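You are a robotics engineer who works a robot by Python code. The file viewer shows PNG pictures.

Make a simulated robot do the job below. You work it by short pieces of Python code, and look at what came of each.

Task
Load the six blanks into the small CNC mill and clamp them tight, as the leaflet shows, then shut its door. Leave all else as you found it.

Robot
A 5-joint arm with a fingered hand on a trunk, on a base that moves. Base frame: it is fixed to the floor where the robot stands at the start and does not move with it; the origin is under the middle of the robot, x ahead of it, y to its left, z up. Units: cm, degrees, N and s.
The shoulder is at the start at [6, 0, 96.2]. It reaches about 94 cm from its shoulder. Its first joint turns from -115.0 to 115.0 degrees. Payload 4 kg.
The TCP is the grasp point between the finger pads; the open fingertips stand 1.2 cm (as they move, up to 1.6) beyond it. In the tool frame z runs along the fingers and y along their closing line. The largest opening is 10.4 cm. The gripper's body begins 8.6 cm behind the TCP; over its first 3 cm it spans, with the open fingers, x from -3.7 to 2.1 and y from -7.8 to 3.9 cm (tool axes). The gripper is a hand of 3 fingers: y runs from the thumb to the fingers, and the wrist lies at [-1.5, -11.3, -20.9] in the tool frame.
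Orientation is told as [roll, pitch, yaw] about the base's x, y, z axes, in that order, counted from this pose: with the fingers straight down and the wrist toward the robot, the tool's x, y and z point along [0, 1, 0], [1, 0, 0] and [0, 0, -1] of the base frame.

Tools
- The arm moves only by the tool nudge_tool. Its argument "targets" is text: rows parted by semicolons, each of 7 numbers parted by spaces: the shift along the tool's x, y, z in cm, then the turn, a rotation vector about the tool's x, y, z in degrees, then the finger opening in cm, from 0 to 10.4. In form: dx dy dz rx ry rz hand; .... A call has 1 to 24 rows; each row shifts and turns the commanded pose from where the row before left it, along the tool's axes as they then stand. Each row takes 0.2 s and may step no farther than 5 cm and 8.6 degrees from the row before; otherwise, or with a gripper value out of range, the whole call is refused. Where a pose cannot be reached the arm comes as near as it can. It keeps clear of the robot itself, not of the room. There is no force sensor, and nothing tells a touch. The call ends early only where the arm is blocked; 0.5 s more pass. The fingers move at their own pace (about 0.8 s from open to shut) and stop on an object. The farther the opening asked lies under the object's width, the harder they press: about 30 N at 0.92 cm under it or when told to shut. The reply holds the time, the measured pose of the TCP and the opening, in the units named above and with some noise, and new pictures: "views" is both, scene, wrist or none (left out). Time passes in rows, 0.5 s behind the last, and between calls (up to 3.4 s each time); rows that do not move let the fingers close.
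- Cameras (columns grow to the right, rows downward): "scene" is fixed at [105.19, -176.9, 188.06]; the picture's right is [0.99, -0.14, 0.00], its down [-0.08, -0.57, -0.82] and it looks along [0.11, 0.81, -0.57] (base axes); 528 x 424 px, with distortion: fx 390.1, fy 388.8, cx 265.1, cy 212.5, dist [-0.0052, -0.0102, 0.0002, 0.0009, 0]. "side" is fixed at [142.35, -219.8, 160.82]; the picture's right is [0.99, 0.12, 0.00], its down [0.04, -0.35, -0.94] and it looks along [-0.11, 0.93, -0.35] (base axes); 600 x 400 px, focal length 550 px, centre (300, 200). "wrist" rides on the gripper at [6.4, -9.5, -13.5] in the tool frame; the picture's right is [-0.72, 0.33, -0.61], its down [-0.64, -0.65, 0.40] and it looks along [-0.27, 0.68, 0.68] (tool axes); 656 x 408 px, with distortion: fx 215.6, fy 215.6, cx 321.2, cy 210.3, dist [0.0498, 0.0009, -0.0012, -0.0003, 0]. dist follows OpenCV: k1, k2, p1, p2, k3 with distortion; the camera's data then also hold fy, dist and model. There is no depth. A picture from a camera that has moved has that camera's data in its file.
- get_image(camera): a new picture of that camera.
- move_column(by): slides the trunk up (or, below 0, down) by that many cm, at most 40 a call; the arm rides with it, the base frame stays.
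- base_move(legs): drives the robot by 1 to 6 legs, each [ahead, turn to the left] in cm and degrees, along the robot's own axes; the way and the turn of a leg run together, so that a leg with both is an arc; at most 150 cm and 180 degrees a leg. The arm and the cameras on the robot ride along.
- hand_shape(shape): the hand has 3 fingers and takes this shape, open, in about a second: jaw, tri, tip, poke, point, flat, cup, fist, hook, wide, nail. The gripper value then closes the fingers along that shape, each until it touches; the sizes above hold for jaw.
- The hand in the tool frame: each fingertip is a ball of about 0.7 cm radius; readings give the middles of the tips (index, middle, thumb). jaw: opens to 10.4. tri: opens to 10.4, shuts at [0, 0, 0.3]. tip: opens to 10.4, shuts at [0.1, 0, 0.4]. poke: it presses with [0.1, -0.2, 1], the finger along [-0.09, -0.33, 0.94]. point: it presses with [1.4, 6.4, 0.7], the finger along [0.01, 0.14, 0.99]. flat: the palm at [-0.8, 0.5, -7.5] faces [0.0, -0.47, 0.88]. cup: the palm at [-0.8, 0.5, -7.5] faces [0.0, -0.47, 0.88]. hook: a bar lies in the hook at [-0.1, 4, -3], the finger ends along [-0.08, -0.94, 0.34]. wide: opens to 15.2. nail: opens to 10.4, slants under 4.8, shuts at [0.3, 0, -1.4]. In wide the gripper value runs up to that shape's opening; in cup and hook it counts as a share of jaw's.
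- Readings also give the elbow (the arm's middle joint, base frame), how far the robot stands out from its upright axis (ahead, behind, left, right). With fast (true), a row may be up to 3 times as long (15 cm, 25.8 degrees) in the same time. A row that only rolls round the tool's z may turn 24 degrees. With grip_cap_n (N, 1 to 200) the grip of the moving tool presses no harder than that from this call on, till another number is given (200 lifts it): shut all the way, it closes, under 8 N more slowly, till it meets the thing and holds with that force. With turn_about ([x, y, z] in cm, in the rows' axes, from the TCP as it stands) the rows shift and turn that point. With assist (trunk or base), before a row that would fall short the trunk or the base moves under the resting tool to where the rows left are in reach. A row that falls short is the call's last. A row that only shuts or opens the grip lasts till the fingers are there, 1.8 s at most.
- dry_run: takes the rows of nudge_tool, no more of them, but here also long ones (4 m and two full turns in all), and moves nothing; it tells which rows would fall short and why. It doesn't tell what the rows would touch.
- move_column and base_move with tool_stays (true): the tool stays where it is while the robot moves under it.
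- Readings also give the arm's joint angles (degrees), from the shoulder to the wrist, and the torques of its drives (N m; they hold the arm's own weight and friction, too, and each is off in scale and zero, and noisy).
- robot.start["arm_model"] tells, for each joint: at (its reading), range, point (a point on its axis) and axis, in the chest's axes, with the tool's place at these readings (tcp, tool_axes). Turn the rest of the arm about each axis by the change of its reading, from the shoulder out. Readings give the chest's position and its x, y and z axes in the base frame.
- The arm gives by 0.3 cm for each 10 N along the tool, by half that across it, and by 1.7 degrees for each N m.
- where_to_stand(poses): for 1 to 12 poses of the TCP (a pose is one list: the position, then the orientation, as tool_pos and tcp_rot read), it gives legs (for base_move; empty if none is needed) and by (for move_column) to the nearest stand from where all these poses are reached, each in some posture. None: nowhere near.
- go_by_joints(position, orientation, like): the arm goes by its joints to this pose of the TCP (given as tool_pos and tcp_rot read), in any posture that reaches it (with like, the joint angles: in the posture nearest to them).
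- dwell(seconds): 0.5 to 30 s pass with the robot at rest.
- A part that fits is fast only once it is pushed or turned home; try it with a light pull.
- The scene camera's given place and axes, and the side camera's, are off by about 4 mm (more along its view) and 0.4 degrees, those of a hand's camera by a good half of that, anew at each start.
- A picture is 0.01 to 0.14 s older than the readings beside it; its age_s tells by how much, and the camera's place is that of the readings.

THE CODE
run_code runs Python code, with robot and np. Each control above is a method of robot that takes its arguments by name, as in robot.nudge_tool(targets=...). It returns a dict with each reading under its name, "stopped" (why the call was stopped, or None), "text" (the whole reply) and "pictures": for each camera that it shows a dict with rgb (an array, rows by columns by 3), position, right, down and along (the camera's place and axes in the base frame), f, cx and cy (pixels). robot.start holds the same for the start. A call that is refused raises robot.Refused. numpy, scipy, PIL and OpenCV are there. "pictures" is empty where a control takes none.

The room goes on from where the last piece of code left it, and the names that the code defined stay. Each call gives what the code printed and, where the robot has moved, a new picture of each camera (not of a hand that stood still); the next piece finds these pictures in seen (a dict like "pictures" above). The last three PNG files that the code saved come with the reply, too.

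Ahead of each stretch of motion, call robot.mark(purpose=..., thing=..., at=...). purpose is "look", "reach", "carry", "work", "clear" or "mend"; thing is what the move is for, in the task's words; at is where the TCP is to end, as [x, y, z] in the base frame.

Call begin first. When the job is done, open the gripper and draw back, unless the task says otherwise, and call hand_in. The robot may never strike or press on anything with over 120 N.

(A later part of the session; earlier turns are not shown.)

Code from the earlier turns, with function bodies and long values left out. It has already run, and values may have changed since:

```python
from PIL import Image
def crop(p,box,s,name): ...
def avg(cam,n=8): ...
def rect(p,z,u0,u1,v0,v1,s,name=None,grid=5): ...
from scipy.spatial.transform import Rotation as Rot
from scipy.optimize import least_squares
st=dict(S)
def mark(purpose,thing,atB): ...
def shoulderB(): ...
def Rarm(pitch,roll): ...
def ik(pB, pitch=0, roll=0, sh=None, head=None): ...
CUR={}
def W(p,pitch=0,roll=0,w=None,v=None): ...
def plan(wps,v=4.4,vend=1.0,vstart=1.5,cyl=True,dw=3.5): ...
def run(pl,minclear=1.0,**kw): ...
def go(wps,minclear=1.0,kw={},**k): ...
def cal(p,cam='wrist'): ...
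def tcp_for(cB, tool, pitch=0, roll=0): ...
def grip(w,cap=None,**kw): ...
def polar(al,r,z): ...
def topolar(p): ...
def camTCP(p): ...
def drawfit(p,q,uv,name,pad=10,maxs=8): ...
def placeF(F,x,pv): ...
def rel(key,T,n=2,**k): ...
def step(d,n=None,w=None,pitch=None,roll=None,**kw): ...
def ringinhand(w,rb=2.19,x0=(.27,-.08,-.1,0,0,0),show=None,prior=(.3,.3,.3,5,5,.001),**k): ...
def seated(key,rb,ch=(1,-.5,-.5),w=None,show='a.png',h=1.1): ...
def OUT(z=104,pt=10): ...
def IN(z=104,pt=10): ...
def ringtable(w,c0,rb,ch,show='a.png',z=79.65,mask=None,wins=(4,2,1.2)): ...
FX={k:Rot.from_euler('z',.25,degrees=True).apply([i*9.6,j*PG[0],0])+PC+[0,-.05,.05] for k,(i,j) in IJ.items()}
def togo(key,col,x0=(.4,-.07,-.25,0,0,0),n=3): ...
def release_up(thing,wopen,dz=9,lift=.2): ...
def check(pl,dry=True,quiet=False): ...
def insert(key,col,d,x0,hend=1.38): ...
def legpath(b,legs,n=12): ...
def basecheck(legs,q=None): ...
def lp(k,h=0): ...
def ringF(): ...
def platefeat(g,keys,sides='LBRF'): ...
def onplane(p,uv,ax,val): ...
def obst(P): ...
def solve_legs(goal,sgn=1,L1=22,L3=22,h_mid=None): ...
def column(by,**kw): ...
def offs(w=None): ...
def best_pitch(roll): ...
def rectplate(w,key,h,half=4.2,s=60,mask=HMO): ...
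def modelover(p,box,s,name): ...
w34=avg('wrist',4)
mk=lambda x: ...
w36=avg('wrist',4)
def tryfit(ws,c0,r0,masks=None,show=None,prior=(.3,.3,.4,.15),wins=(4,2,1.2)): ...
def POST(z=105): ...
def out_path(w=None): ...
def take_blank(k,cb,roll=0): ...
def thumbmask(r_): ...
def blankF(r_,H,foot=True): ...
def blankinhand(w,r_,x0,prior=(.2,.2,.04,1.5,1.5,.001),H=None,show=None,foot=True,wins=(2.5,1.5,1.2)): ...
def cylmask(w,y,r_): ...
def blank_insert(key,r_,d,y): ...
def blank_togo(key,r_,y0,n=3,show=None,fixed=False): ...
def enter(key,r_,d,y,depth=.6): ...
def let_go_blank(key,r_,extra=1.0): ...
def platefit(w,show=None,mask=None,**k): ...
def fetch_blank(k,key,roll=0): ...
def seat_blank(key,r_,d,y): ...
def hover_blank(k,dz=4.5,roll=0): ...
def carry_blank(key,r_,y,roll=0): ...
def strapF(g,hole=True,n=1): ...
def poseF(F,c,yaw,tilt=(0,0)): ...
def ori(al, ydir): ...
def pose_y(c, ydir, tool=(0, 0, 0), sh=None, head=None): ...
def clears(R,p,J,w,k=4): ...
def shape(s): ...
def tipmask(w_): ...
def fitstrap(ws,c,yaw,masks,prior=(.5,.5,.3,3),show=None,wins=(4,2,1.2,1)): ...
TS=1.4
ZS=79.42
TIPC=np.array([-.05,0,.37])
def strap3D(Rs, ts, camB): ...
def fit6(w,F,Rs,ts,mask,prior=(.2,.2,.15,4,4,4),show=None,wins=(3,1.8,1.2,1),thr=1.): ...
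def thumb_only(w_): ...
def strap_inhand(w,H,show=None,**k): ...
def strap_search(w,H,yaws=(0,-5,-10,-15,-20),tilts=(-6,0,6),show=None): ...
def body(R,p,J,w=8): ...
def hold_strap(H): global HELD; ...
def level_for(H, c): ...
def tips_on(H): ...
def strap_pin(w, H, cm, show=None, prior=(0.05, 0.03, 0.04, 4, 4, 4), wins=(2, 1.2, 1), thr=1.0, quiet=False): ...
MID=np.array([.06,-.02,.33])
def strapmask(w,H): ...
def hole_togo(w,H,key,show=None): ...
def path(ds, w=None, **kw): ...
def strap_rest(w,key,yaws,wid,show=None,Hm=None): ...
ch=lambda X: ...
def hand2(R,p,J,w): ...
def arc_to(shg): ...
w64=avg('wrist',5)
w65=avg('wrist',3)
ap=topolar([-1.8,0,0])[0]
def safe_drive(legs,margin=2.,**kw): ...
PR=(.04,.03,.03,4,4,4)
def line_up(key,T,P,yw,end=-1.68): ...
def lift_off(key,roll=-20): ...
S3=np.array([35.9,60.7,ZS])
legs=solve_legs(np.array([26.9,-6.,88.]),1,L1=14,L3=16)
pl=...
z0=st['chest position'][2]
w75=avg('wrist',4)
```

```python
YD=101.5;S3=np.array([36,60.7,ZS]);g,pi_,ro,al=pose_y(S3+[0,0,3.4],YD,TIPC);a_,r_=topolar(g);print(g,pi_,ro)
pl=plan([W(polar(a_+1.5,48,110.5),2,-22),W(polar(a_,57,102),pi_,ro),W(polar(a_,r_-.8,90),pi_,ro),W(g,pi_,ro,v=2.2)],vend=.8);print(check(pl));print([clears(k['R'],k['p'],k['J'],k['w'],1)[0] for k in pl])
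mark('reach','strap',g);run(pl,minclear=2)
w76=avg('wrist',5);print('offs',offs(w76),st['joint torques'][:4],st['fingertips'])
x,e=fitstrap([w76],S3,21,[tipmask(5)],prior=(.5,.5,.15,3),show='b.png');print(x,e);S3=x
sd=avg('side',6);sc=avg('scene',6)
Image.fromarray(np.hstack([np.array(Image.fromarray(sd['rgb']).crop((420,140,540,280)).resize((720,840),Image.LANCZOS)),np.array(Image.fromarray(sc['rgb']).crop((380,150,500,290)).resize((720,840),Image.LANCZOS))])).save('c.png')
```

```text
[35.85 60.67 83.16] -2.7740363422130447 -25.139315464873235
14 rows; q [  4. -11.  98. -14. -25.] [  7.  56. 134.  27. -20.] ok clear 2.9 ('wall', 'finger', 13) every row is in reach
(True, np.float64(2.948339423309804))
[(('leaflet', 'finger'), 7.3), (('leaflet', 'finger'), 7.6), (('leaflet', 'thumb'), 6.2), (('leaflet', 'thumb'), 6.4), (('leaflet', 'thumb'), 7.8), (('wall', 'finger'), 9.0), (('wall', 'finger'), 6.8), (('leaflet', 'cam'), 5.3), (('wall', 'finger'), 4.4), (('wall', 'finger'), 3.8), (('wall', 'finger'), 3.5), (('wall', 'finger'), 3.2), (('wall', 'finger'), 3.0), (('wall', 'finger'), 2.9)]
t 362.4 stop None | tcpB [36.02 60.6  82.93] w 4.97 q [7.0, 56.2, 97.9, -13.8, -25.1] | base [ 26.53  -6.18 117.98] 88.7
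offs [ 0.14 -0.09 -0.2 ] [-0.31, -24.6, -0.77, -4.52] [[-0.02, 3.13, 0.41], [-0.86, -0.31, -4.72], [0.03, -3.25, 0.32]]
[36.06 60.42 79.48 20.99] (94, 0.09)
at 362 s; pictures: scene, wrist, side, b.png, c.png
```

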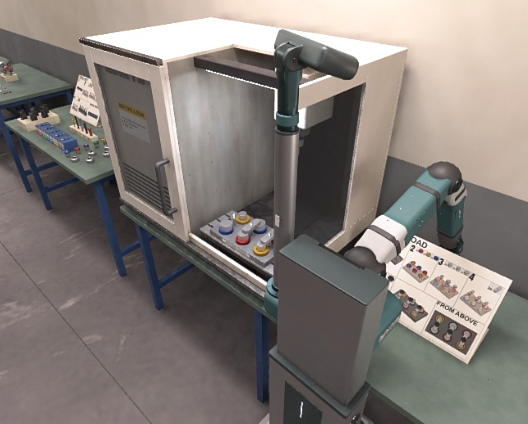

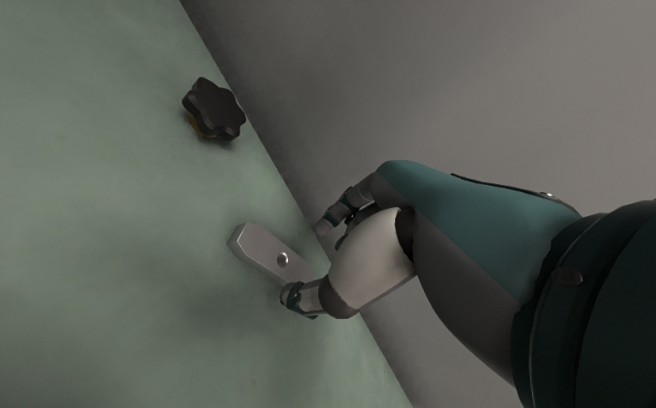

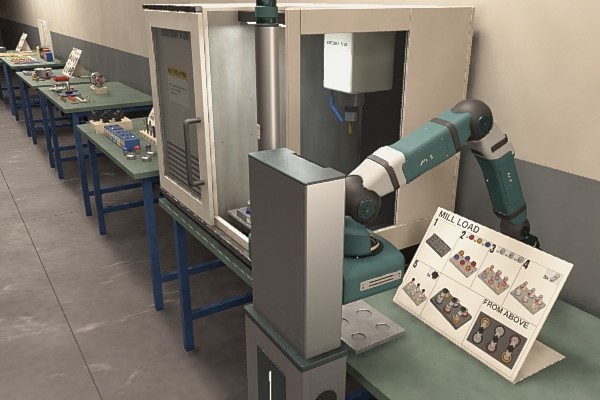

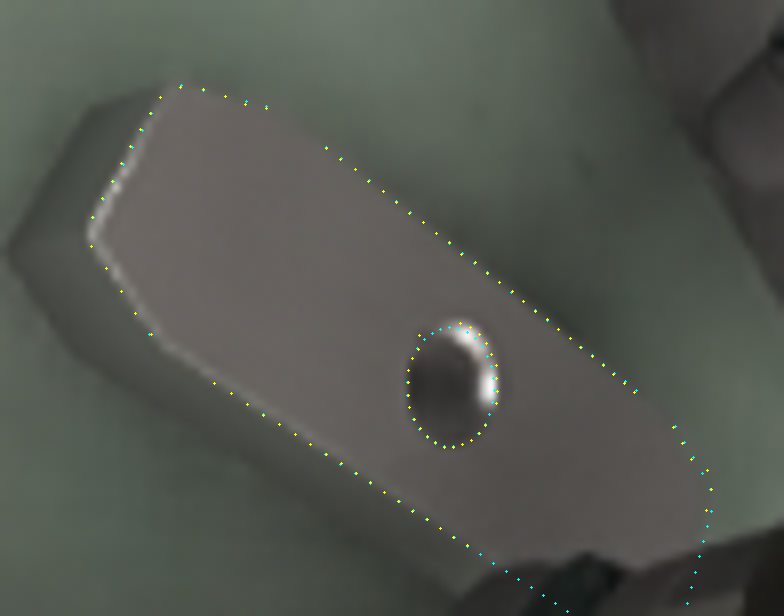

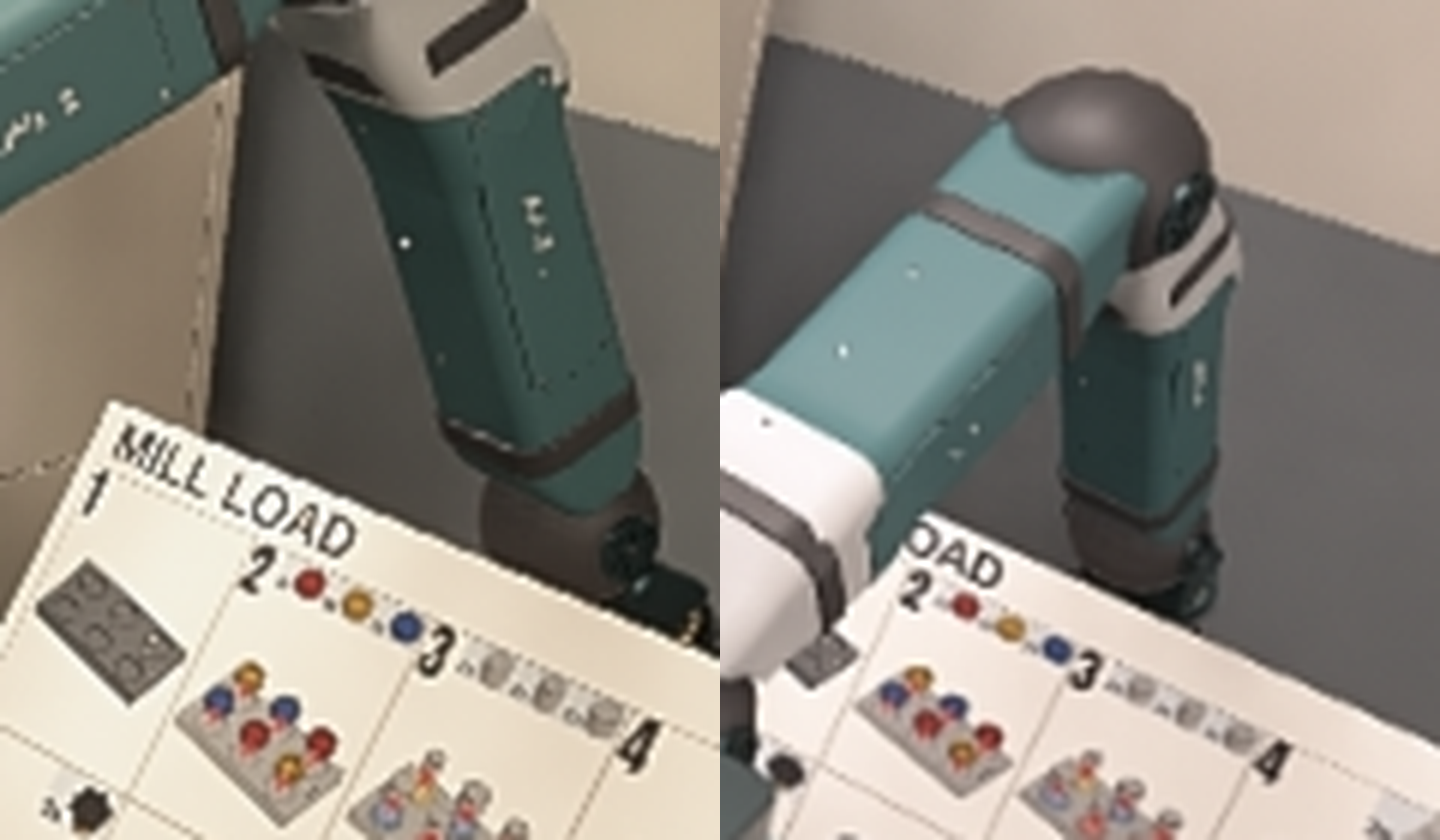

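```python
g=tcp_for([S3[0]-.05,S3[1]+.05,ZS-.5],TIPC,pi_,ro);mark('reach','strap',g)
pl=plan([W(g+[0,0,1.2],pi_,ro,v=1.8),W(g,pi_,ro,v=1,w=4.2)],vend=.5);print(check(pl));run(pl,minclear=1.3)
w77=avg('wrist',3);print('offs',offs(w77),st['joint torques'][:4])
x,e=fitstrap([w77],S3[:3],S3[3],[tipmask(4.2)],prior=(.3,.3,.1,2));R,pa=camTCP(w77);mid=pa+R@MID-x[:3];print(x,e,'mid rel',mid)
if np.hypot(*mid[:2])>.2: step([-mid[0],-mid[1],0],1,w=3.6)
grip(1.6,16)
w78=avg('wrist',4);R,pa=camTCP(w78);H=(R.T@Rot.from_euler('z',20,degrees=True).as_matrix(),np.array([-.1,0,-.15]))
H=strap_search(w78,H,yaws=(0,-4),tilts=(0,),show='b.png');tips_on(H);hold_strap(H)
```

```text
4 rows; q [  7.  58.  95. -17. -25.] [  7.  61.  97. -15. -25.] ok clear 1.6 ('leaflet', 'fore', 3) every row is in reach
(True, np.float64(1.6248945051561137))
t 363.5 stop None | tcpB [35.7  60.57 79.16] w 4.12 q [6.8, 61.6, 95.2, -16.5, -25.0] | base [ 26.53  -6.18 117.98] 88.7
offs [-0.22  0.13 -0.03] [-0.23, -22.55, -0.72, -3.98]
[35.76 60.54 79.45 21.24] (71, 0.21) mid rel [-0.14  0.02 -0.49]
t 364.2 stop None | tcpB [35.68 60.58 79.16] w 2.64 q [6.8, 61.6, 95.2, -16.6, -25.0] | base [ 26.53  -6.18 117.97] 88.7
tips [[0.0, 1.98, 0.39], [-0.9, -0.43, -4.84], [-0.08, -1.94, 0.31]]
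strap in tool [-0.34 -0.11 -0.09] moved [-0.  0.  0.] [ 0. -0. -0.] | yaw 20.8 tilt (about long, cross)  [-0.4 -0.6] z 79.48 (105, 0.11)
tips in strap frame [[ 0.14  2.1  -0.54]
 [-0.44 -1.78 -0.47]]
at 364 s; pictures: scene, wrist, side, b.png
```

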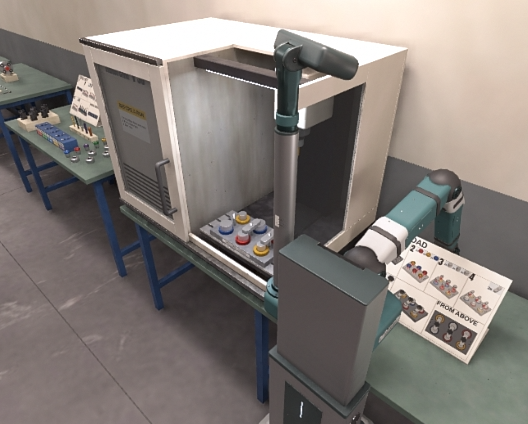

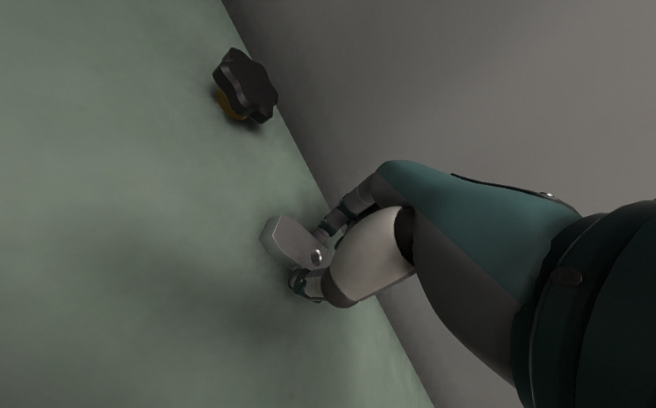

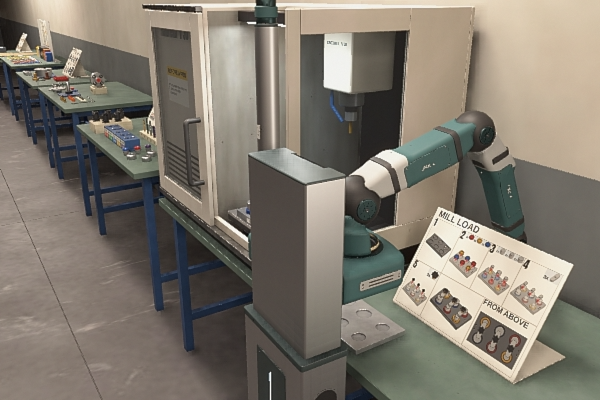

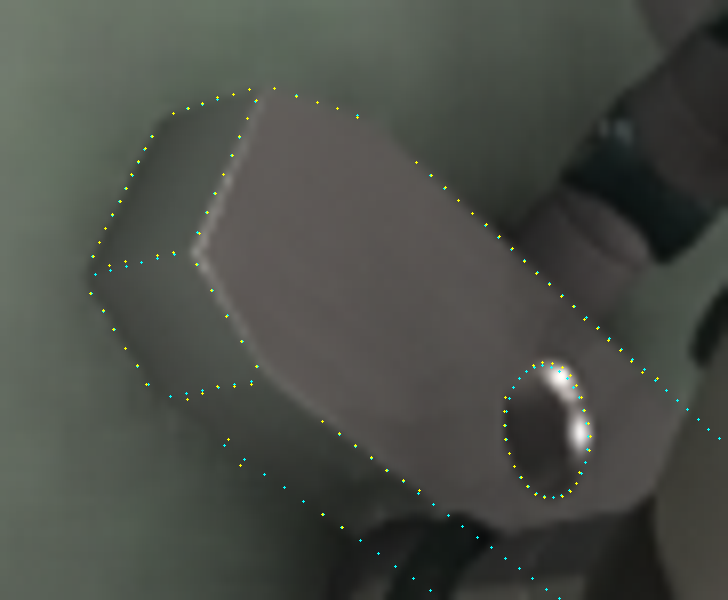

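```python
a_,r_=topolar(CUR['p']);mark('carry','strap',FX['SL']+[0,0,7.5])
pl=plan([W(CUR['p']+[0,0,1.3],pi_,ro,v=1),W(polar(a_,r_-.3,90),pi_,ro),W(polar(a_,57,102.5),pi_,ro),W(polar(a_+3,48,111),1,ro),W(polar(92,36,113),6,ro)],vstart=.5,vend=1.5);print(check(pl));print([clears(k['R'],k['p'],k['J'],k['w'],1)[0] for k in pl])
run(pl,minclear=1.4)
w79=avg('wrist',4);H=strap_search(w79,H,yaws=(0,-4),tilts=(0,5),show='b.png');tips_on(H);hold_strap(H)
for shg in ([24,-36],[26,-34],[28,-32.5]):
    sh=np.array(shg+[118.]);x=least_squares(lambda x:(Rarm(*x)@H[0])[2,:2],[CUR['pitch'],CUR['roll']]).x
    R,q,J=ik(FX['SL']+[0,0,5],*x,sh,90);Rs=R@H[0];print(shg,x.round(1),q.round(),'yaw %.1f'%np.degrees(np.arctan2(Rs[1,0],Rs[0,0])),'post dist %.1f'%np.hypot(shg[0]+1.8,shg[1]),clears(R,FX['SL']+[0,0,5],J,3,2))
```

```text
15 rows; q [ -4. -14.  96. -16. -25.] [  7.  60. 138.  25. -25.] ok clear 1.9 ('leaflet', 'fore', 0) every row is in reach
(True, np.float64(1.853697260292483))
[(('leaflet', 'fore'), 1.9), (('leaflet', 'fore'), 2.2), (('leaflet', 'fore'), 3.1), (('wall', 'finger'), 4.2), (('wall', 'finger'), 4.4), (('leaflet', 'cam'), 5.1), (('leaflet', 'cam'), 6.6), (('wall', 'finger'), 8.5), (('leaflet', 'load'), 10.4), (('leaflet', 'load'), 8.4), (('leaflet', 'load'), 6.8), (('leaflet', 'load'), 5.8), (('leaflet', 'load'), 5.9), (('leaflet', 'load'), 6.0), (('leaflet', 'load'), 6.3)]
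t 367.7 stop None | tcpB [ 25.63  35.74 113.11] w 2.39 q [-3.7, -13.9, 137.9, 25.0, -25.1] | base [ 26.53  -6.18 117.98] 88.7
strap in tool [-0.34 -0.07 -0.01] moved [-0.    0.01  0.01] [0.1 0.  0. ] | yaw 25.2 tilt (about long, cross)  [-8.1  7.9] z 113.11 (98, 0.13)
tips in strap frame [[-0.09  1.78 -0.55]
 [-0.39 -1.79 -0.45]]
[24, -36] [ -4.7 -31.2] [-52.  64.  53.  22. -31.] yaw 80.3 post dist 44.3 [(('right wall', 'fore'), 7.4), (('left wall', 'finger'), 9.0)]
[26, -34] [ -4.7 -31.2] [-54.  64.  51.  23. -31.] yaw 82.3 post dist 43.9 [(('right wall', 'fore'), 6.2), (('left wall', 'finger'), 9.0)]
[28, -32.5] [ -4.7 -31.2] [-55.  66.  47.  25. -31.] yaw 84.1 post dist 44.1 [(('right wall', 'fore'), 5.1), (('left wall', 'finger'), 9.0)]
at 368 s; pictures: scene, wrist, side, b.png
```

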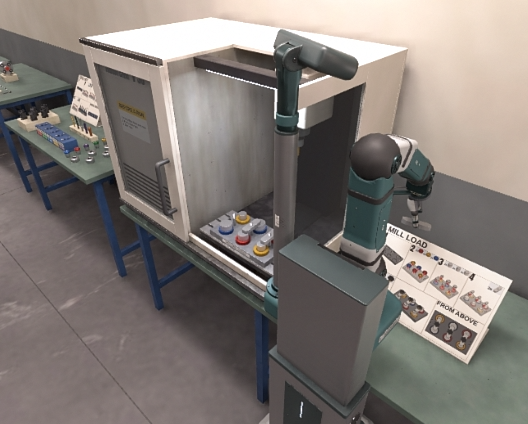

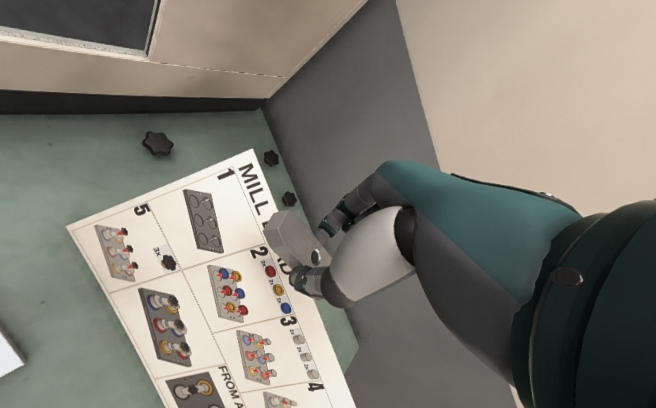

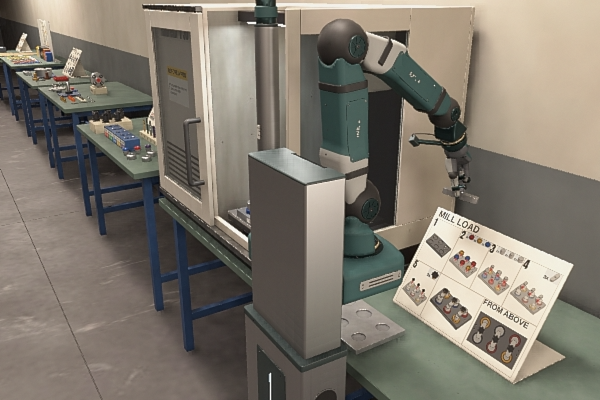

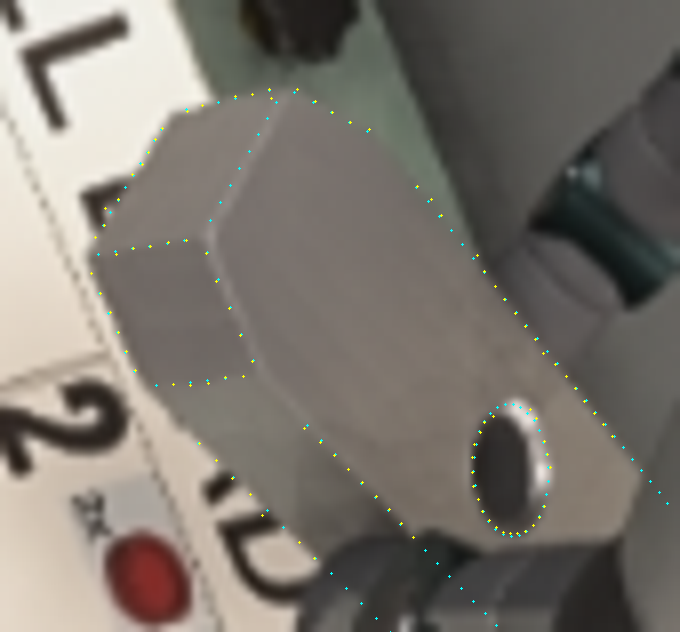

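```python
safe_drive([[-34.3,3]],3);ap=topolar([-1.8,0,0])[0];print(shoulderB(),topolar([-1.8,0,0]),topolar(CUR['p']))
w80=avg('wrist',4);H=strap_search(w80,H,yaws=(0,),tilts=(0,4),show='b.png');tips_on(H);hold_strap(H)
g,p2,r2,yw=level_for(H,FX['SL']+[0,0,6.1+TS+1.0]);print(g,p2,r2,yw);p2-=1.5;r2-=3;g=tcp_for(FX['SL']+[0,0,6.1+TS+1.0],H[1],p2,r2);al,r=topolar(g)
pl=plan([W(polar(ap-14,33.6,113),11,-27),W(polar(ap+2,33.3,112.5),11,-28),W(polar(al,48,109),0,r2),W(polar(al,r-12,105.5),p2,r2),W(polar(al,r-2.5,103.2),p2,r2),W(g,p2,r2,v=1.6)],vstart=1.5,vend=.5);print(check(pl));print([clears(k['R'],k['p'],k['J'],k['w'],1)[0] for k in pl])
mark('carry','strap',g);run(pl,minclear=2.2)
cm=(MID-H[1])@H[0];print(cm)
w81=avg('wrist',4);H,cm2=strap_pin(w81,H,cm,show='b.png',wins=(3,1.5,1),prior=PR);d,P,up=hole_togo(w81,H,'SL',show='c.png')
```

```text
end [ 26.65 -40.47  91.7 ] legs clear 6.8 arm clear (np.float64(6.180099277126662), 'leaflet', 'load')
t 370.2 stop None | tcpB [ 23.63   1.25 113.04] w 2.39 q [-3.7, -13.8, 137.8, 25.0, -25.0] | base [ 26.99 -40.19 118.09] 91.3
[ 26.79 -34.26 118.09] (np.float64(129.84267521982588), np.float64(44.62669434123453)) (np.float64(95.1538452250928), np.float64(35.786421434738486))
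strap in tool [-0.38 -0.05 -0.04] moved [ 0. -0. -0.] [-0.  0.  0.] | yaw 29.5 tilt (about long, cross)  [-8.8  7.6] z 113.19 (108, 0.11)
tips in strap frame [[-0.09  1.78 -0.56]
 [-0.28 -1.8  -0.5 ]]
[-37.31  12.64 100.79] -5.272946780947384 -29.961146610869633 83.17514817360825
21 rows; q [-53. -15.  51.   7. -33.] [ -7.  62. 139.  31. -25.] ok clear 4.2 ('right wall', 'load', 8) every row is in reach
(True, np.float64(4.184093708323799))
[(('right wall', 'palm'), 17.7), (('right wall', 'palm'), 14.3), (('right wall', 'palm'), 10.4), (('right wall', 'palm'), 6.8), (('right wall', 'palm'), 4.8), (('right wall', 'finger'), 5.6), (('right wall', 'load'), 6.1), (('right wall', 'load'), 4.2), (('right wall', 'load'), 4.2), (('right wall', 'load'), 6.5), (('right wall', 'wrist'), 7.4), (('right wall', 'fore'), 7.1), (('right wall', 'fore'), 6.9), (('right wall', 'fore'), 6.8), (('right wall', 'fore'), 6.7), (('right wall', 'fore'), 6.6), (('right wall', 'fore'), 6.5), (('right wall', 'fore'), 6.4), (('right wall', 'fore'), 6.4), (('right wall', 'fore'), 6.4), (('right wall', 'fore'), 6.4)]
t 375.5 stop None | tcpB [-37.4   12.55 100.8 ] w 2.4 q [-52.8, 61.9, 51.1, 23.2, -32.8] | base [ 26.98 -40.18 118.02] 91.4
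[-0.29  0.07 -0.5 ]
pinch at [-0.26  0.1  -0.47] turned [-0.7  6.  -0.9] | yaw 84.3 tilt [-0.3  3.5] (96, 0.19)
SL hole foot to stud top [ 0.19  0.14 -0.86] plate [ 0.17 -0.03  0.22 -0.6  -0.36  0.38] (175, 0.13)
at 376 s; pictures: scene, wrist, side, b.png, c.png, a.png
```

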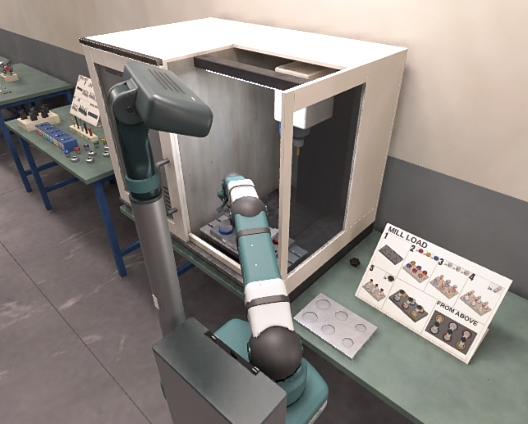

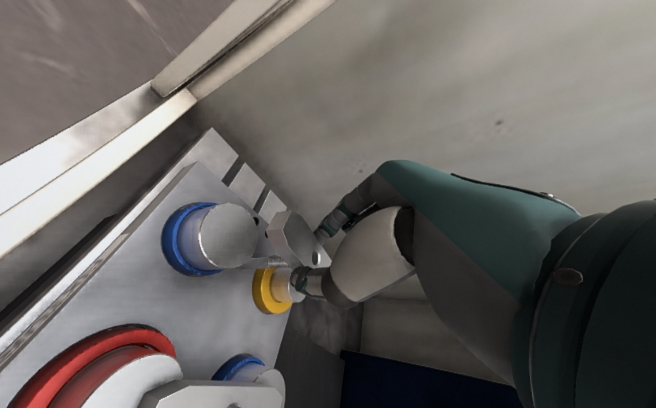

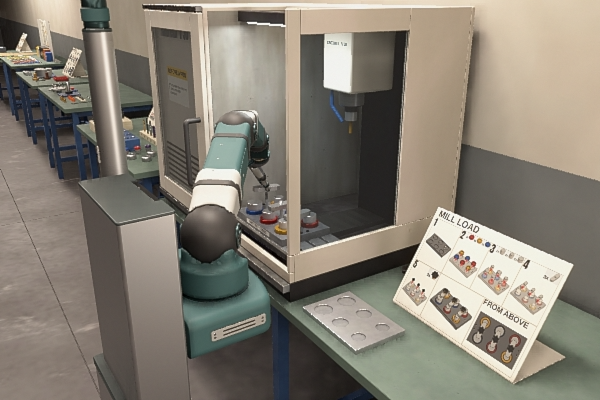

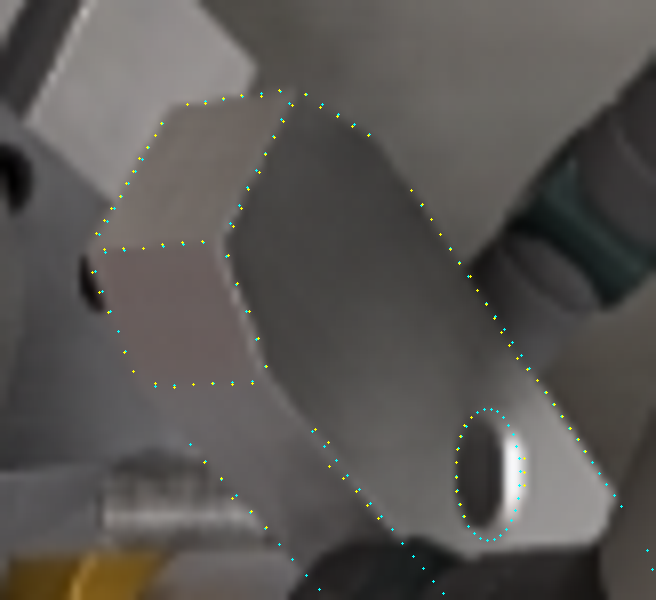

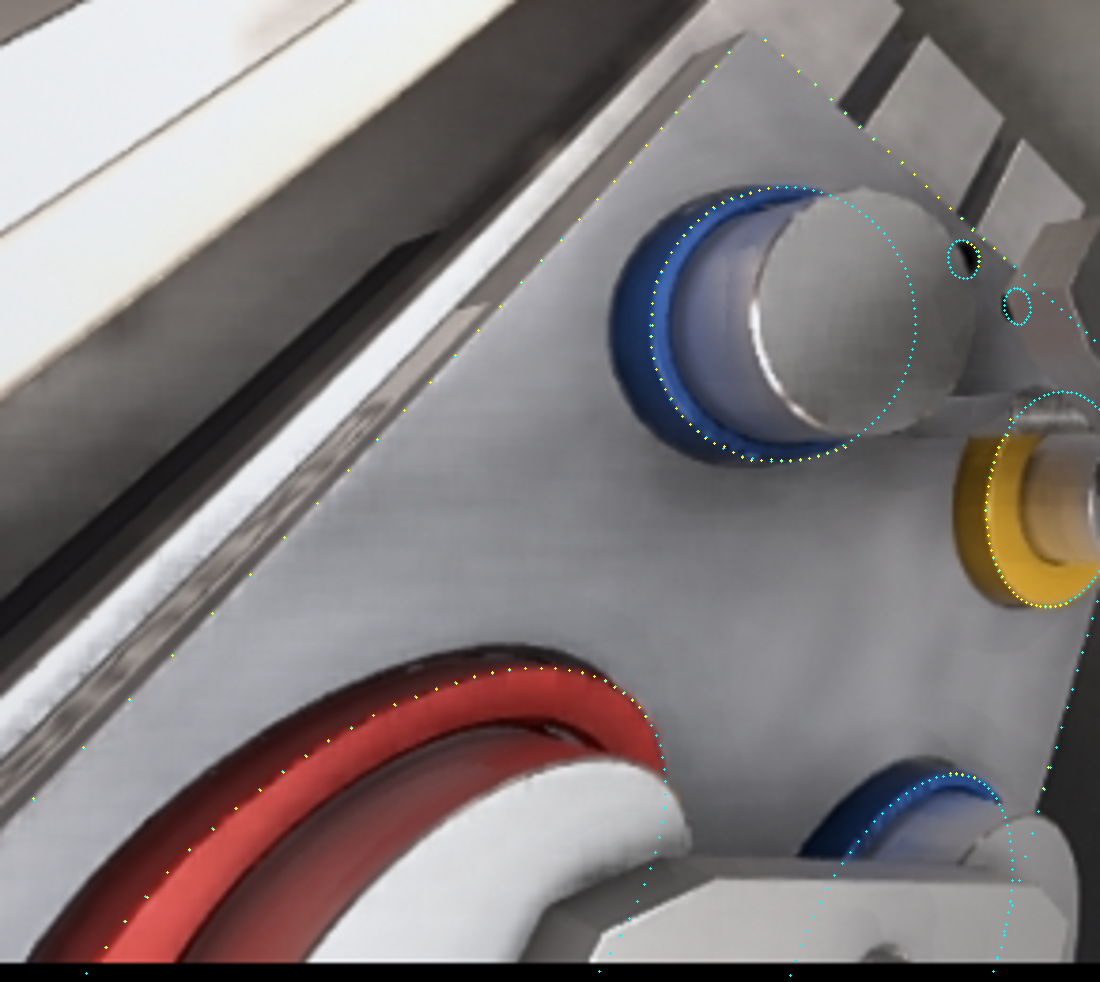

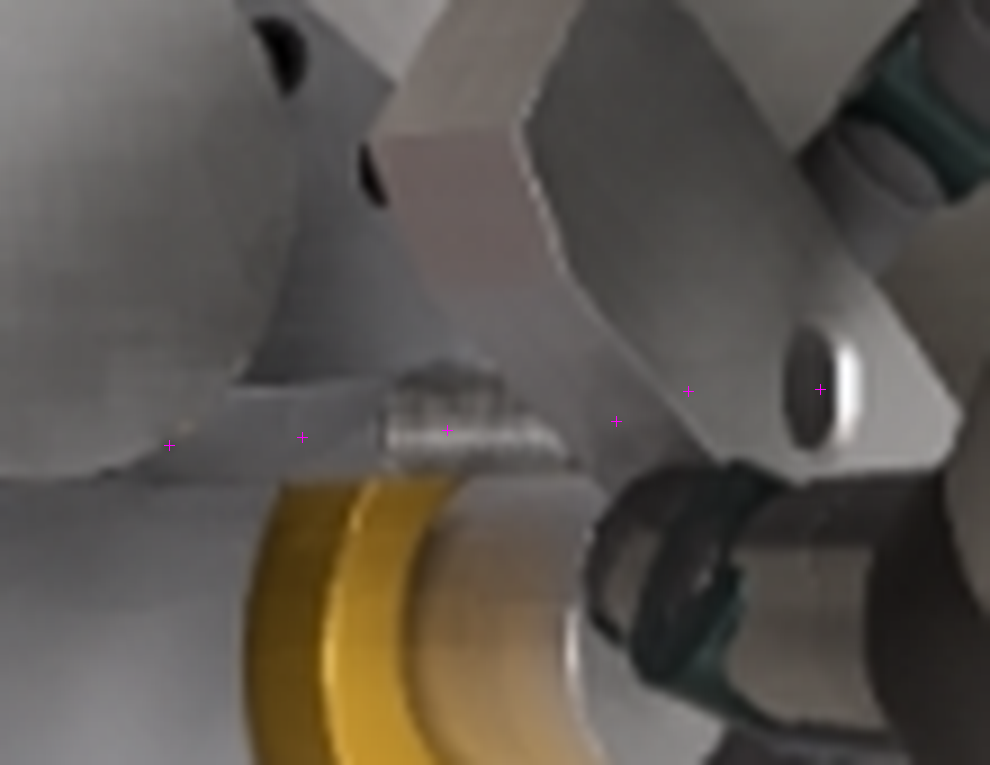

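```python
R,pa=camTCP(w81);footc=CUR['p']+CUR['R']@(H[1]+H[0]@[0,0,-TS])
def strapang(p_,r_):
    Rs=ik(CUR['p'],p_,r_)[0]@H[0];return np.degrees([np.arctan2(Rs[1,0],Rs[0,0]),np.arcsin(Rs[2,1]),np.arcsin(-Rs[2,0])])
x=least_squares(lambda x:(strapang(*x)-[91,0,0])*[1,.6,.6],[p2,r2]).x;print(x,strapang(*x))
g=tcp_for(footc+[d[0],d[1],d[2]+.28],H[1]+H[0]@[0,0,-TS],*x);step(g-CUR['p'],3,pitch=x[0],roll=x[1])
w82=avg('wrist',4);H,_=strap_pin(w82,H,cm,prior=PR,wins=(2,1,.8),show='b.png');d,P,up=hole_togo(w82,H,'SL');t0=np.array(st['joint torques'])
if np.hypot(*d[:2])<.3:
    path([[d[0],d[1],d[2]+.12],[d[0],d[1],d[2]-.25],[d[0],d[1],d[2]-.65]])
    w83=avg('wrist',4);H2,_=strap_pin(w83,H,cm,show='b.png',wins=(3,1.5,1));d,P,up=hole_togo(w83,H2,'SL');print(np.array(st['joint torques'])-t0)
```

```text
[ -8.85 -40.34] [90.14 -1.53 -2.03]
t 376.6 stop None | tcpB [-37.08  12.73 100.2 ] w 2.4 q [-53.0, 60.3, 55.9, 17.7, -40.5] | base [ 26.98 -40.18 118.02] 91.4
pinch at [-0.27  0.11 -0.46] turned [ 0.8 -0.4 -1. ] | yaw 89.0 tilt [-0.6 -2.7] (99, 0.18)
SL hole foot to stud top [-0.01  0.04 -0.48] plate [ 0.05  0.1   0.11 -0.3  -0.4   0.71] (186, 0.19)
t 377.6 stop None | tcpB [-37.04  12.81  98.97] w 2.41 q [-53.0, 61.5, 55.6, 16.9, -40.5] | base [ 26.98 -40.18 118.01] 91.4
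pinch at [-0.25  0.11 -0.44] turned [ 0.4  2.6 -0.5] | yaw 88.5 tilt [-0.2 -0. ] (97, 0.21)
SL hole foot to stud top [-0.01  0.04  0.78] plate [-0.    0.03  0.1  -0.61 -0.17  0.48] (176, 0.19)
[ 0.33 -0.16  0.09 -0.28  0.01 -0.41  0.01]
at 378 s; pictures: scene, wrist, side, b.png, a.png
```

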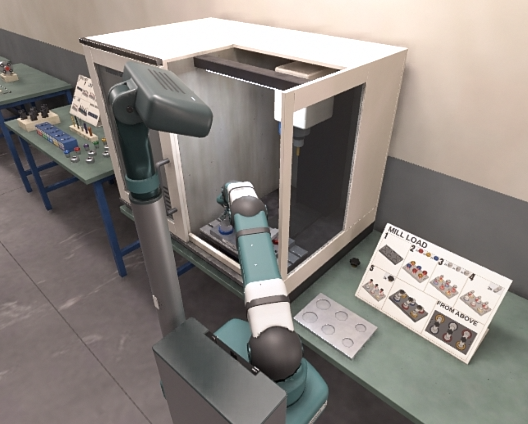

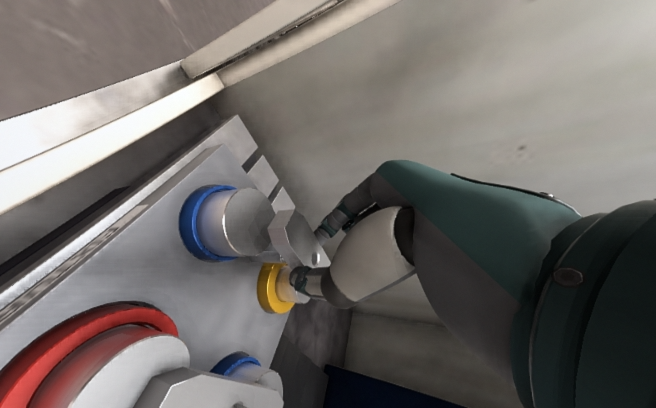

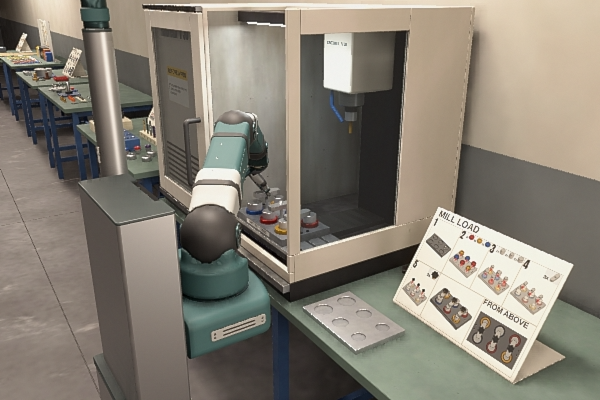

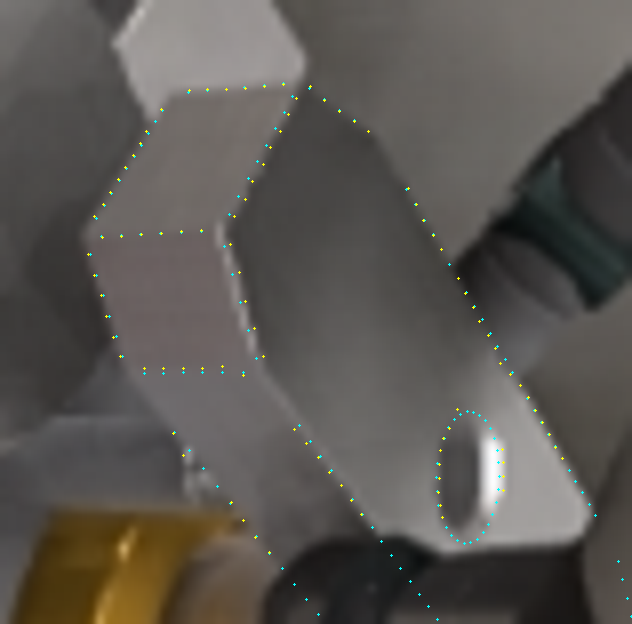

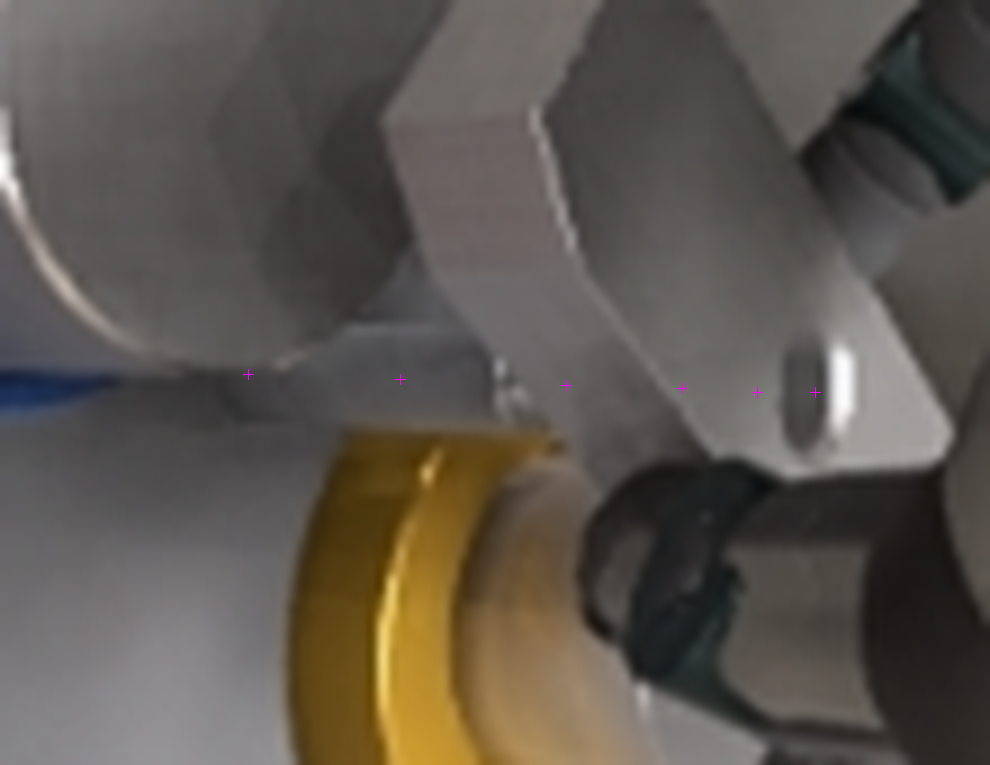

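```python
H=H2;t0=np.array(st['joint torques']);hp=H[1]+H[0]@[0,0,-.7];c0=CUR['p']+CUR['R']@hp;p0=CUR['p'].copy();pa_,ra_=CUR['pitch'],CUR['roll'];ds=[]
for f,dz in ((.4,-.6),(.8,-1.2),(1,-1.5),(1,-1.65)):
    p_,r_=pa_-2.2*f,ra_-4.5*f;ds.append(list(tcp_for(c0+[0,.03,dz],hp,p_,r_)-p0)+[p_,r_])
path(ds);print(np.array(st['joint torques'])-t0,offs())
HELD=[];mark('clear','strap',CUR['p']);grip(4.3)
w84=avg('wrist',4);crop(w84,(230,190,370,310),7,'b.png');yw,t2,P=strap_rest(w84,'SL',(86,90,94),4.3,show='a.png')
if abs(yw-91)<6:
    p0=CUR['p'].copy();pi_,ro=CUR['pitch'],CUR['roll'];e=polar(topolar(p0)[0],topolar(p0)[1]-6,104.5);mark('clear','strap',e)
    go([W(p0+[0,0,1],pi_,ro,v=1),W(p0+[.2,-.2,3.2],pi_+2,ro+4),W(e,-2,-25)],vstart=.6,vend=2.5)
    w85=avg('wrist',4);crop(w85,(190,130,400,408),4,'c.png');strap_rest(w85,'SL',(86,90,94),4.3,show='a.png')
```

```text
t 378.6 stop None | tcpB [-37.11  12.62  97.53] w 2.4 q [-53.2, 61.8, 58.9, 11.0, -44.9] | base [ 26.98 -40.18 118.02] 91.4
[-0.06  1.75 -0.07  1.05 -0.01  0.52  0.  ] [-0.08 -0.05  0.2 ]
t 379.9 stop None | tcpB [-37.07  12.68  97.31] w 4.35 q [-53.2, 62.0, 58.9, 11.0, -45.0] | base [ 26.98 -40.18 118.02] 91.4
tips [[0.09, 2.92, 0.39], [-0.89, -0.47, -4.84], [0.03, -2.89, 0.33]]
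SL strap yaw 90.8 centre vs stud [-0.05  0.01  5.16] (89, 0.22) plate [-0.02  0.03  0.23] (123, 0.12)
t 381.7 stop None | tcpB [-32.23   9.03 104.55] w 4.35 q [-52.4, 48.3, 68.3, 24.3, -24.8] | base [ 26.98 -40.18 118.01] 91.4
SL strap yaw 90.7 centre vs stud [-0.11  0.08  5.12] (135, 0.1) plate [0.24 0.07 0.16] (159, 0.19)
at 382 s; pictures: scene, wrist, side, b.png, c.png, a.png
```

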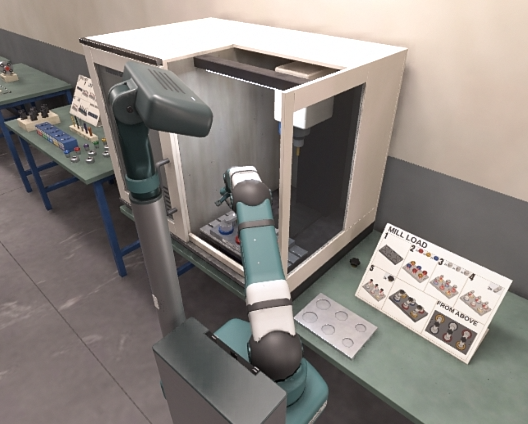

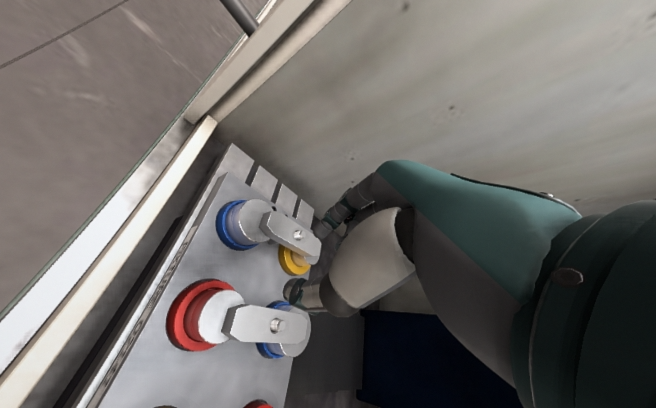

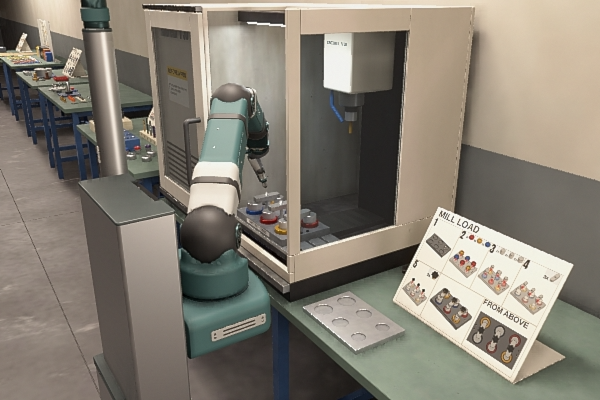

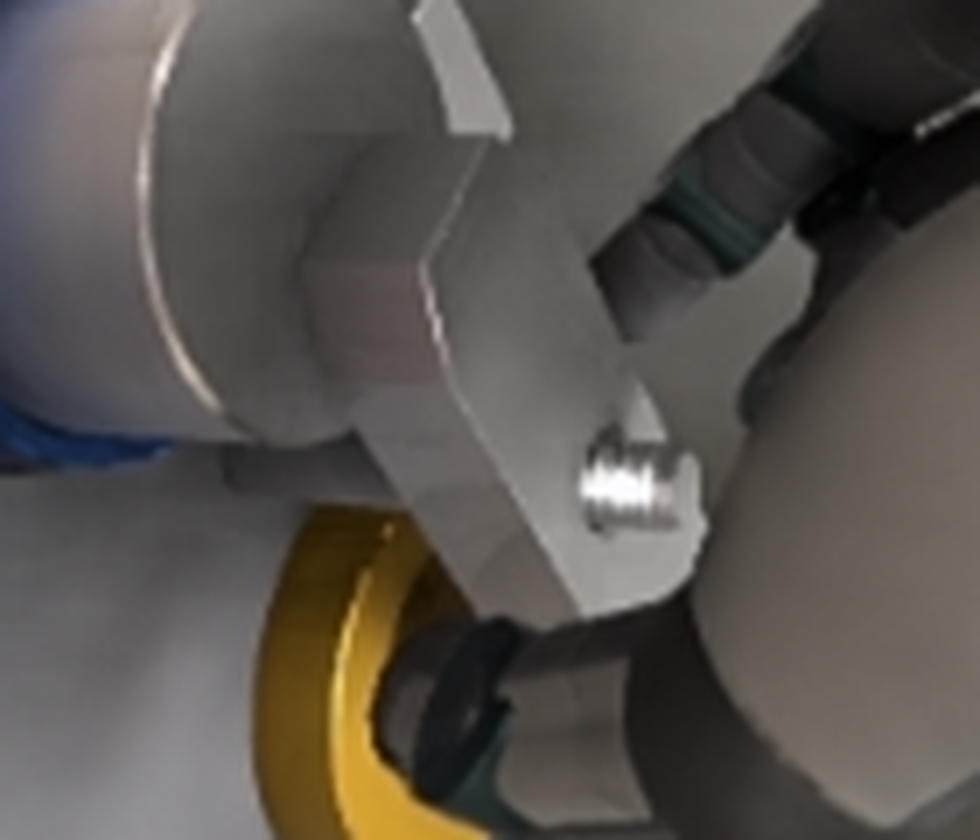

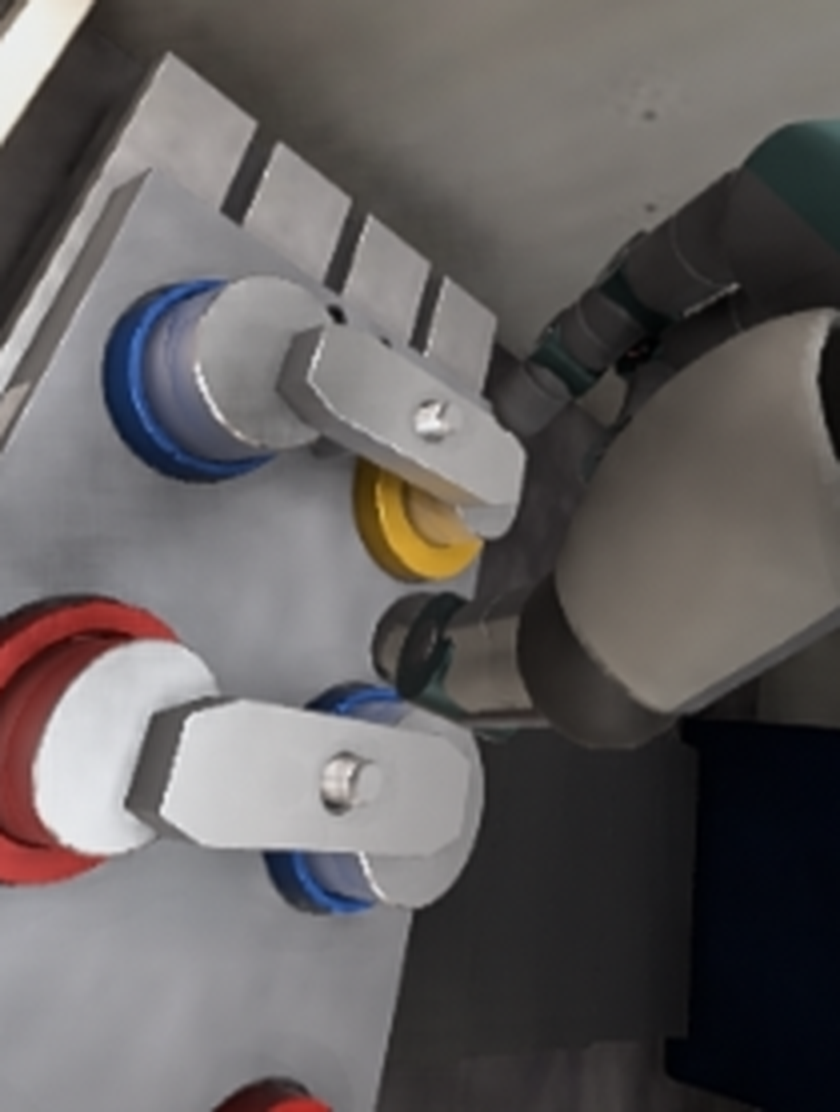

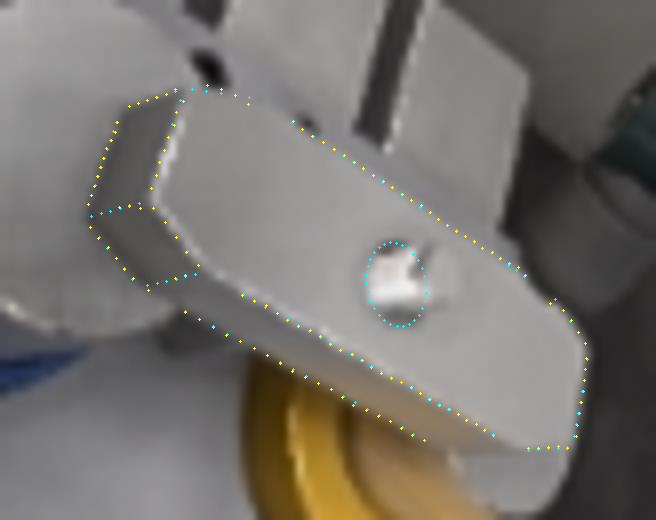

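```python
def gam(im,g=.55): return (255*(np.asarray(im)/255.)**g).astype(np.uint8)
def cr(p,box,s): return gam(Image.fromarray(p['rgb']).crop(box).resize(((box[2]-box[0])*s,(box[3]-box[1])*s),Image.LANCZOS))
Image.fromarray(np.hstack([cr(w77,(200,35,300,135),6),cr(w65,(370,345,430,405),10)])).save('a.png')
ims=[gam(rect(cal(w),z,0.5,9,36,44.5,50,grid=1)) for w,z in((w64,80.7),(w65,80.7),(w75,80.7))]
ims2=[gam(rect(cal(w),z,19,27.5,58,66.5,50,grid=1)) for w,z in((w76,80.7),(w77,80.7),(w34,80.7))]
Image.fromarray(np.vstack([np.hstack(ims),np.hstack(ims2)])).save('b.png')
Image.fromarray(cr(w36,(0,0,656,408),2)).save('c.png')
```

```text
at 382 s; pictures: a.png, b.png, c.png
```

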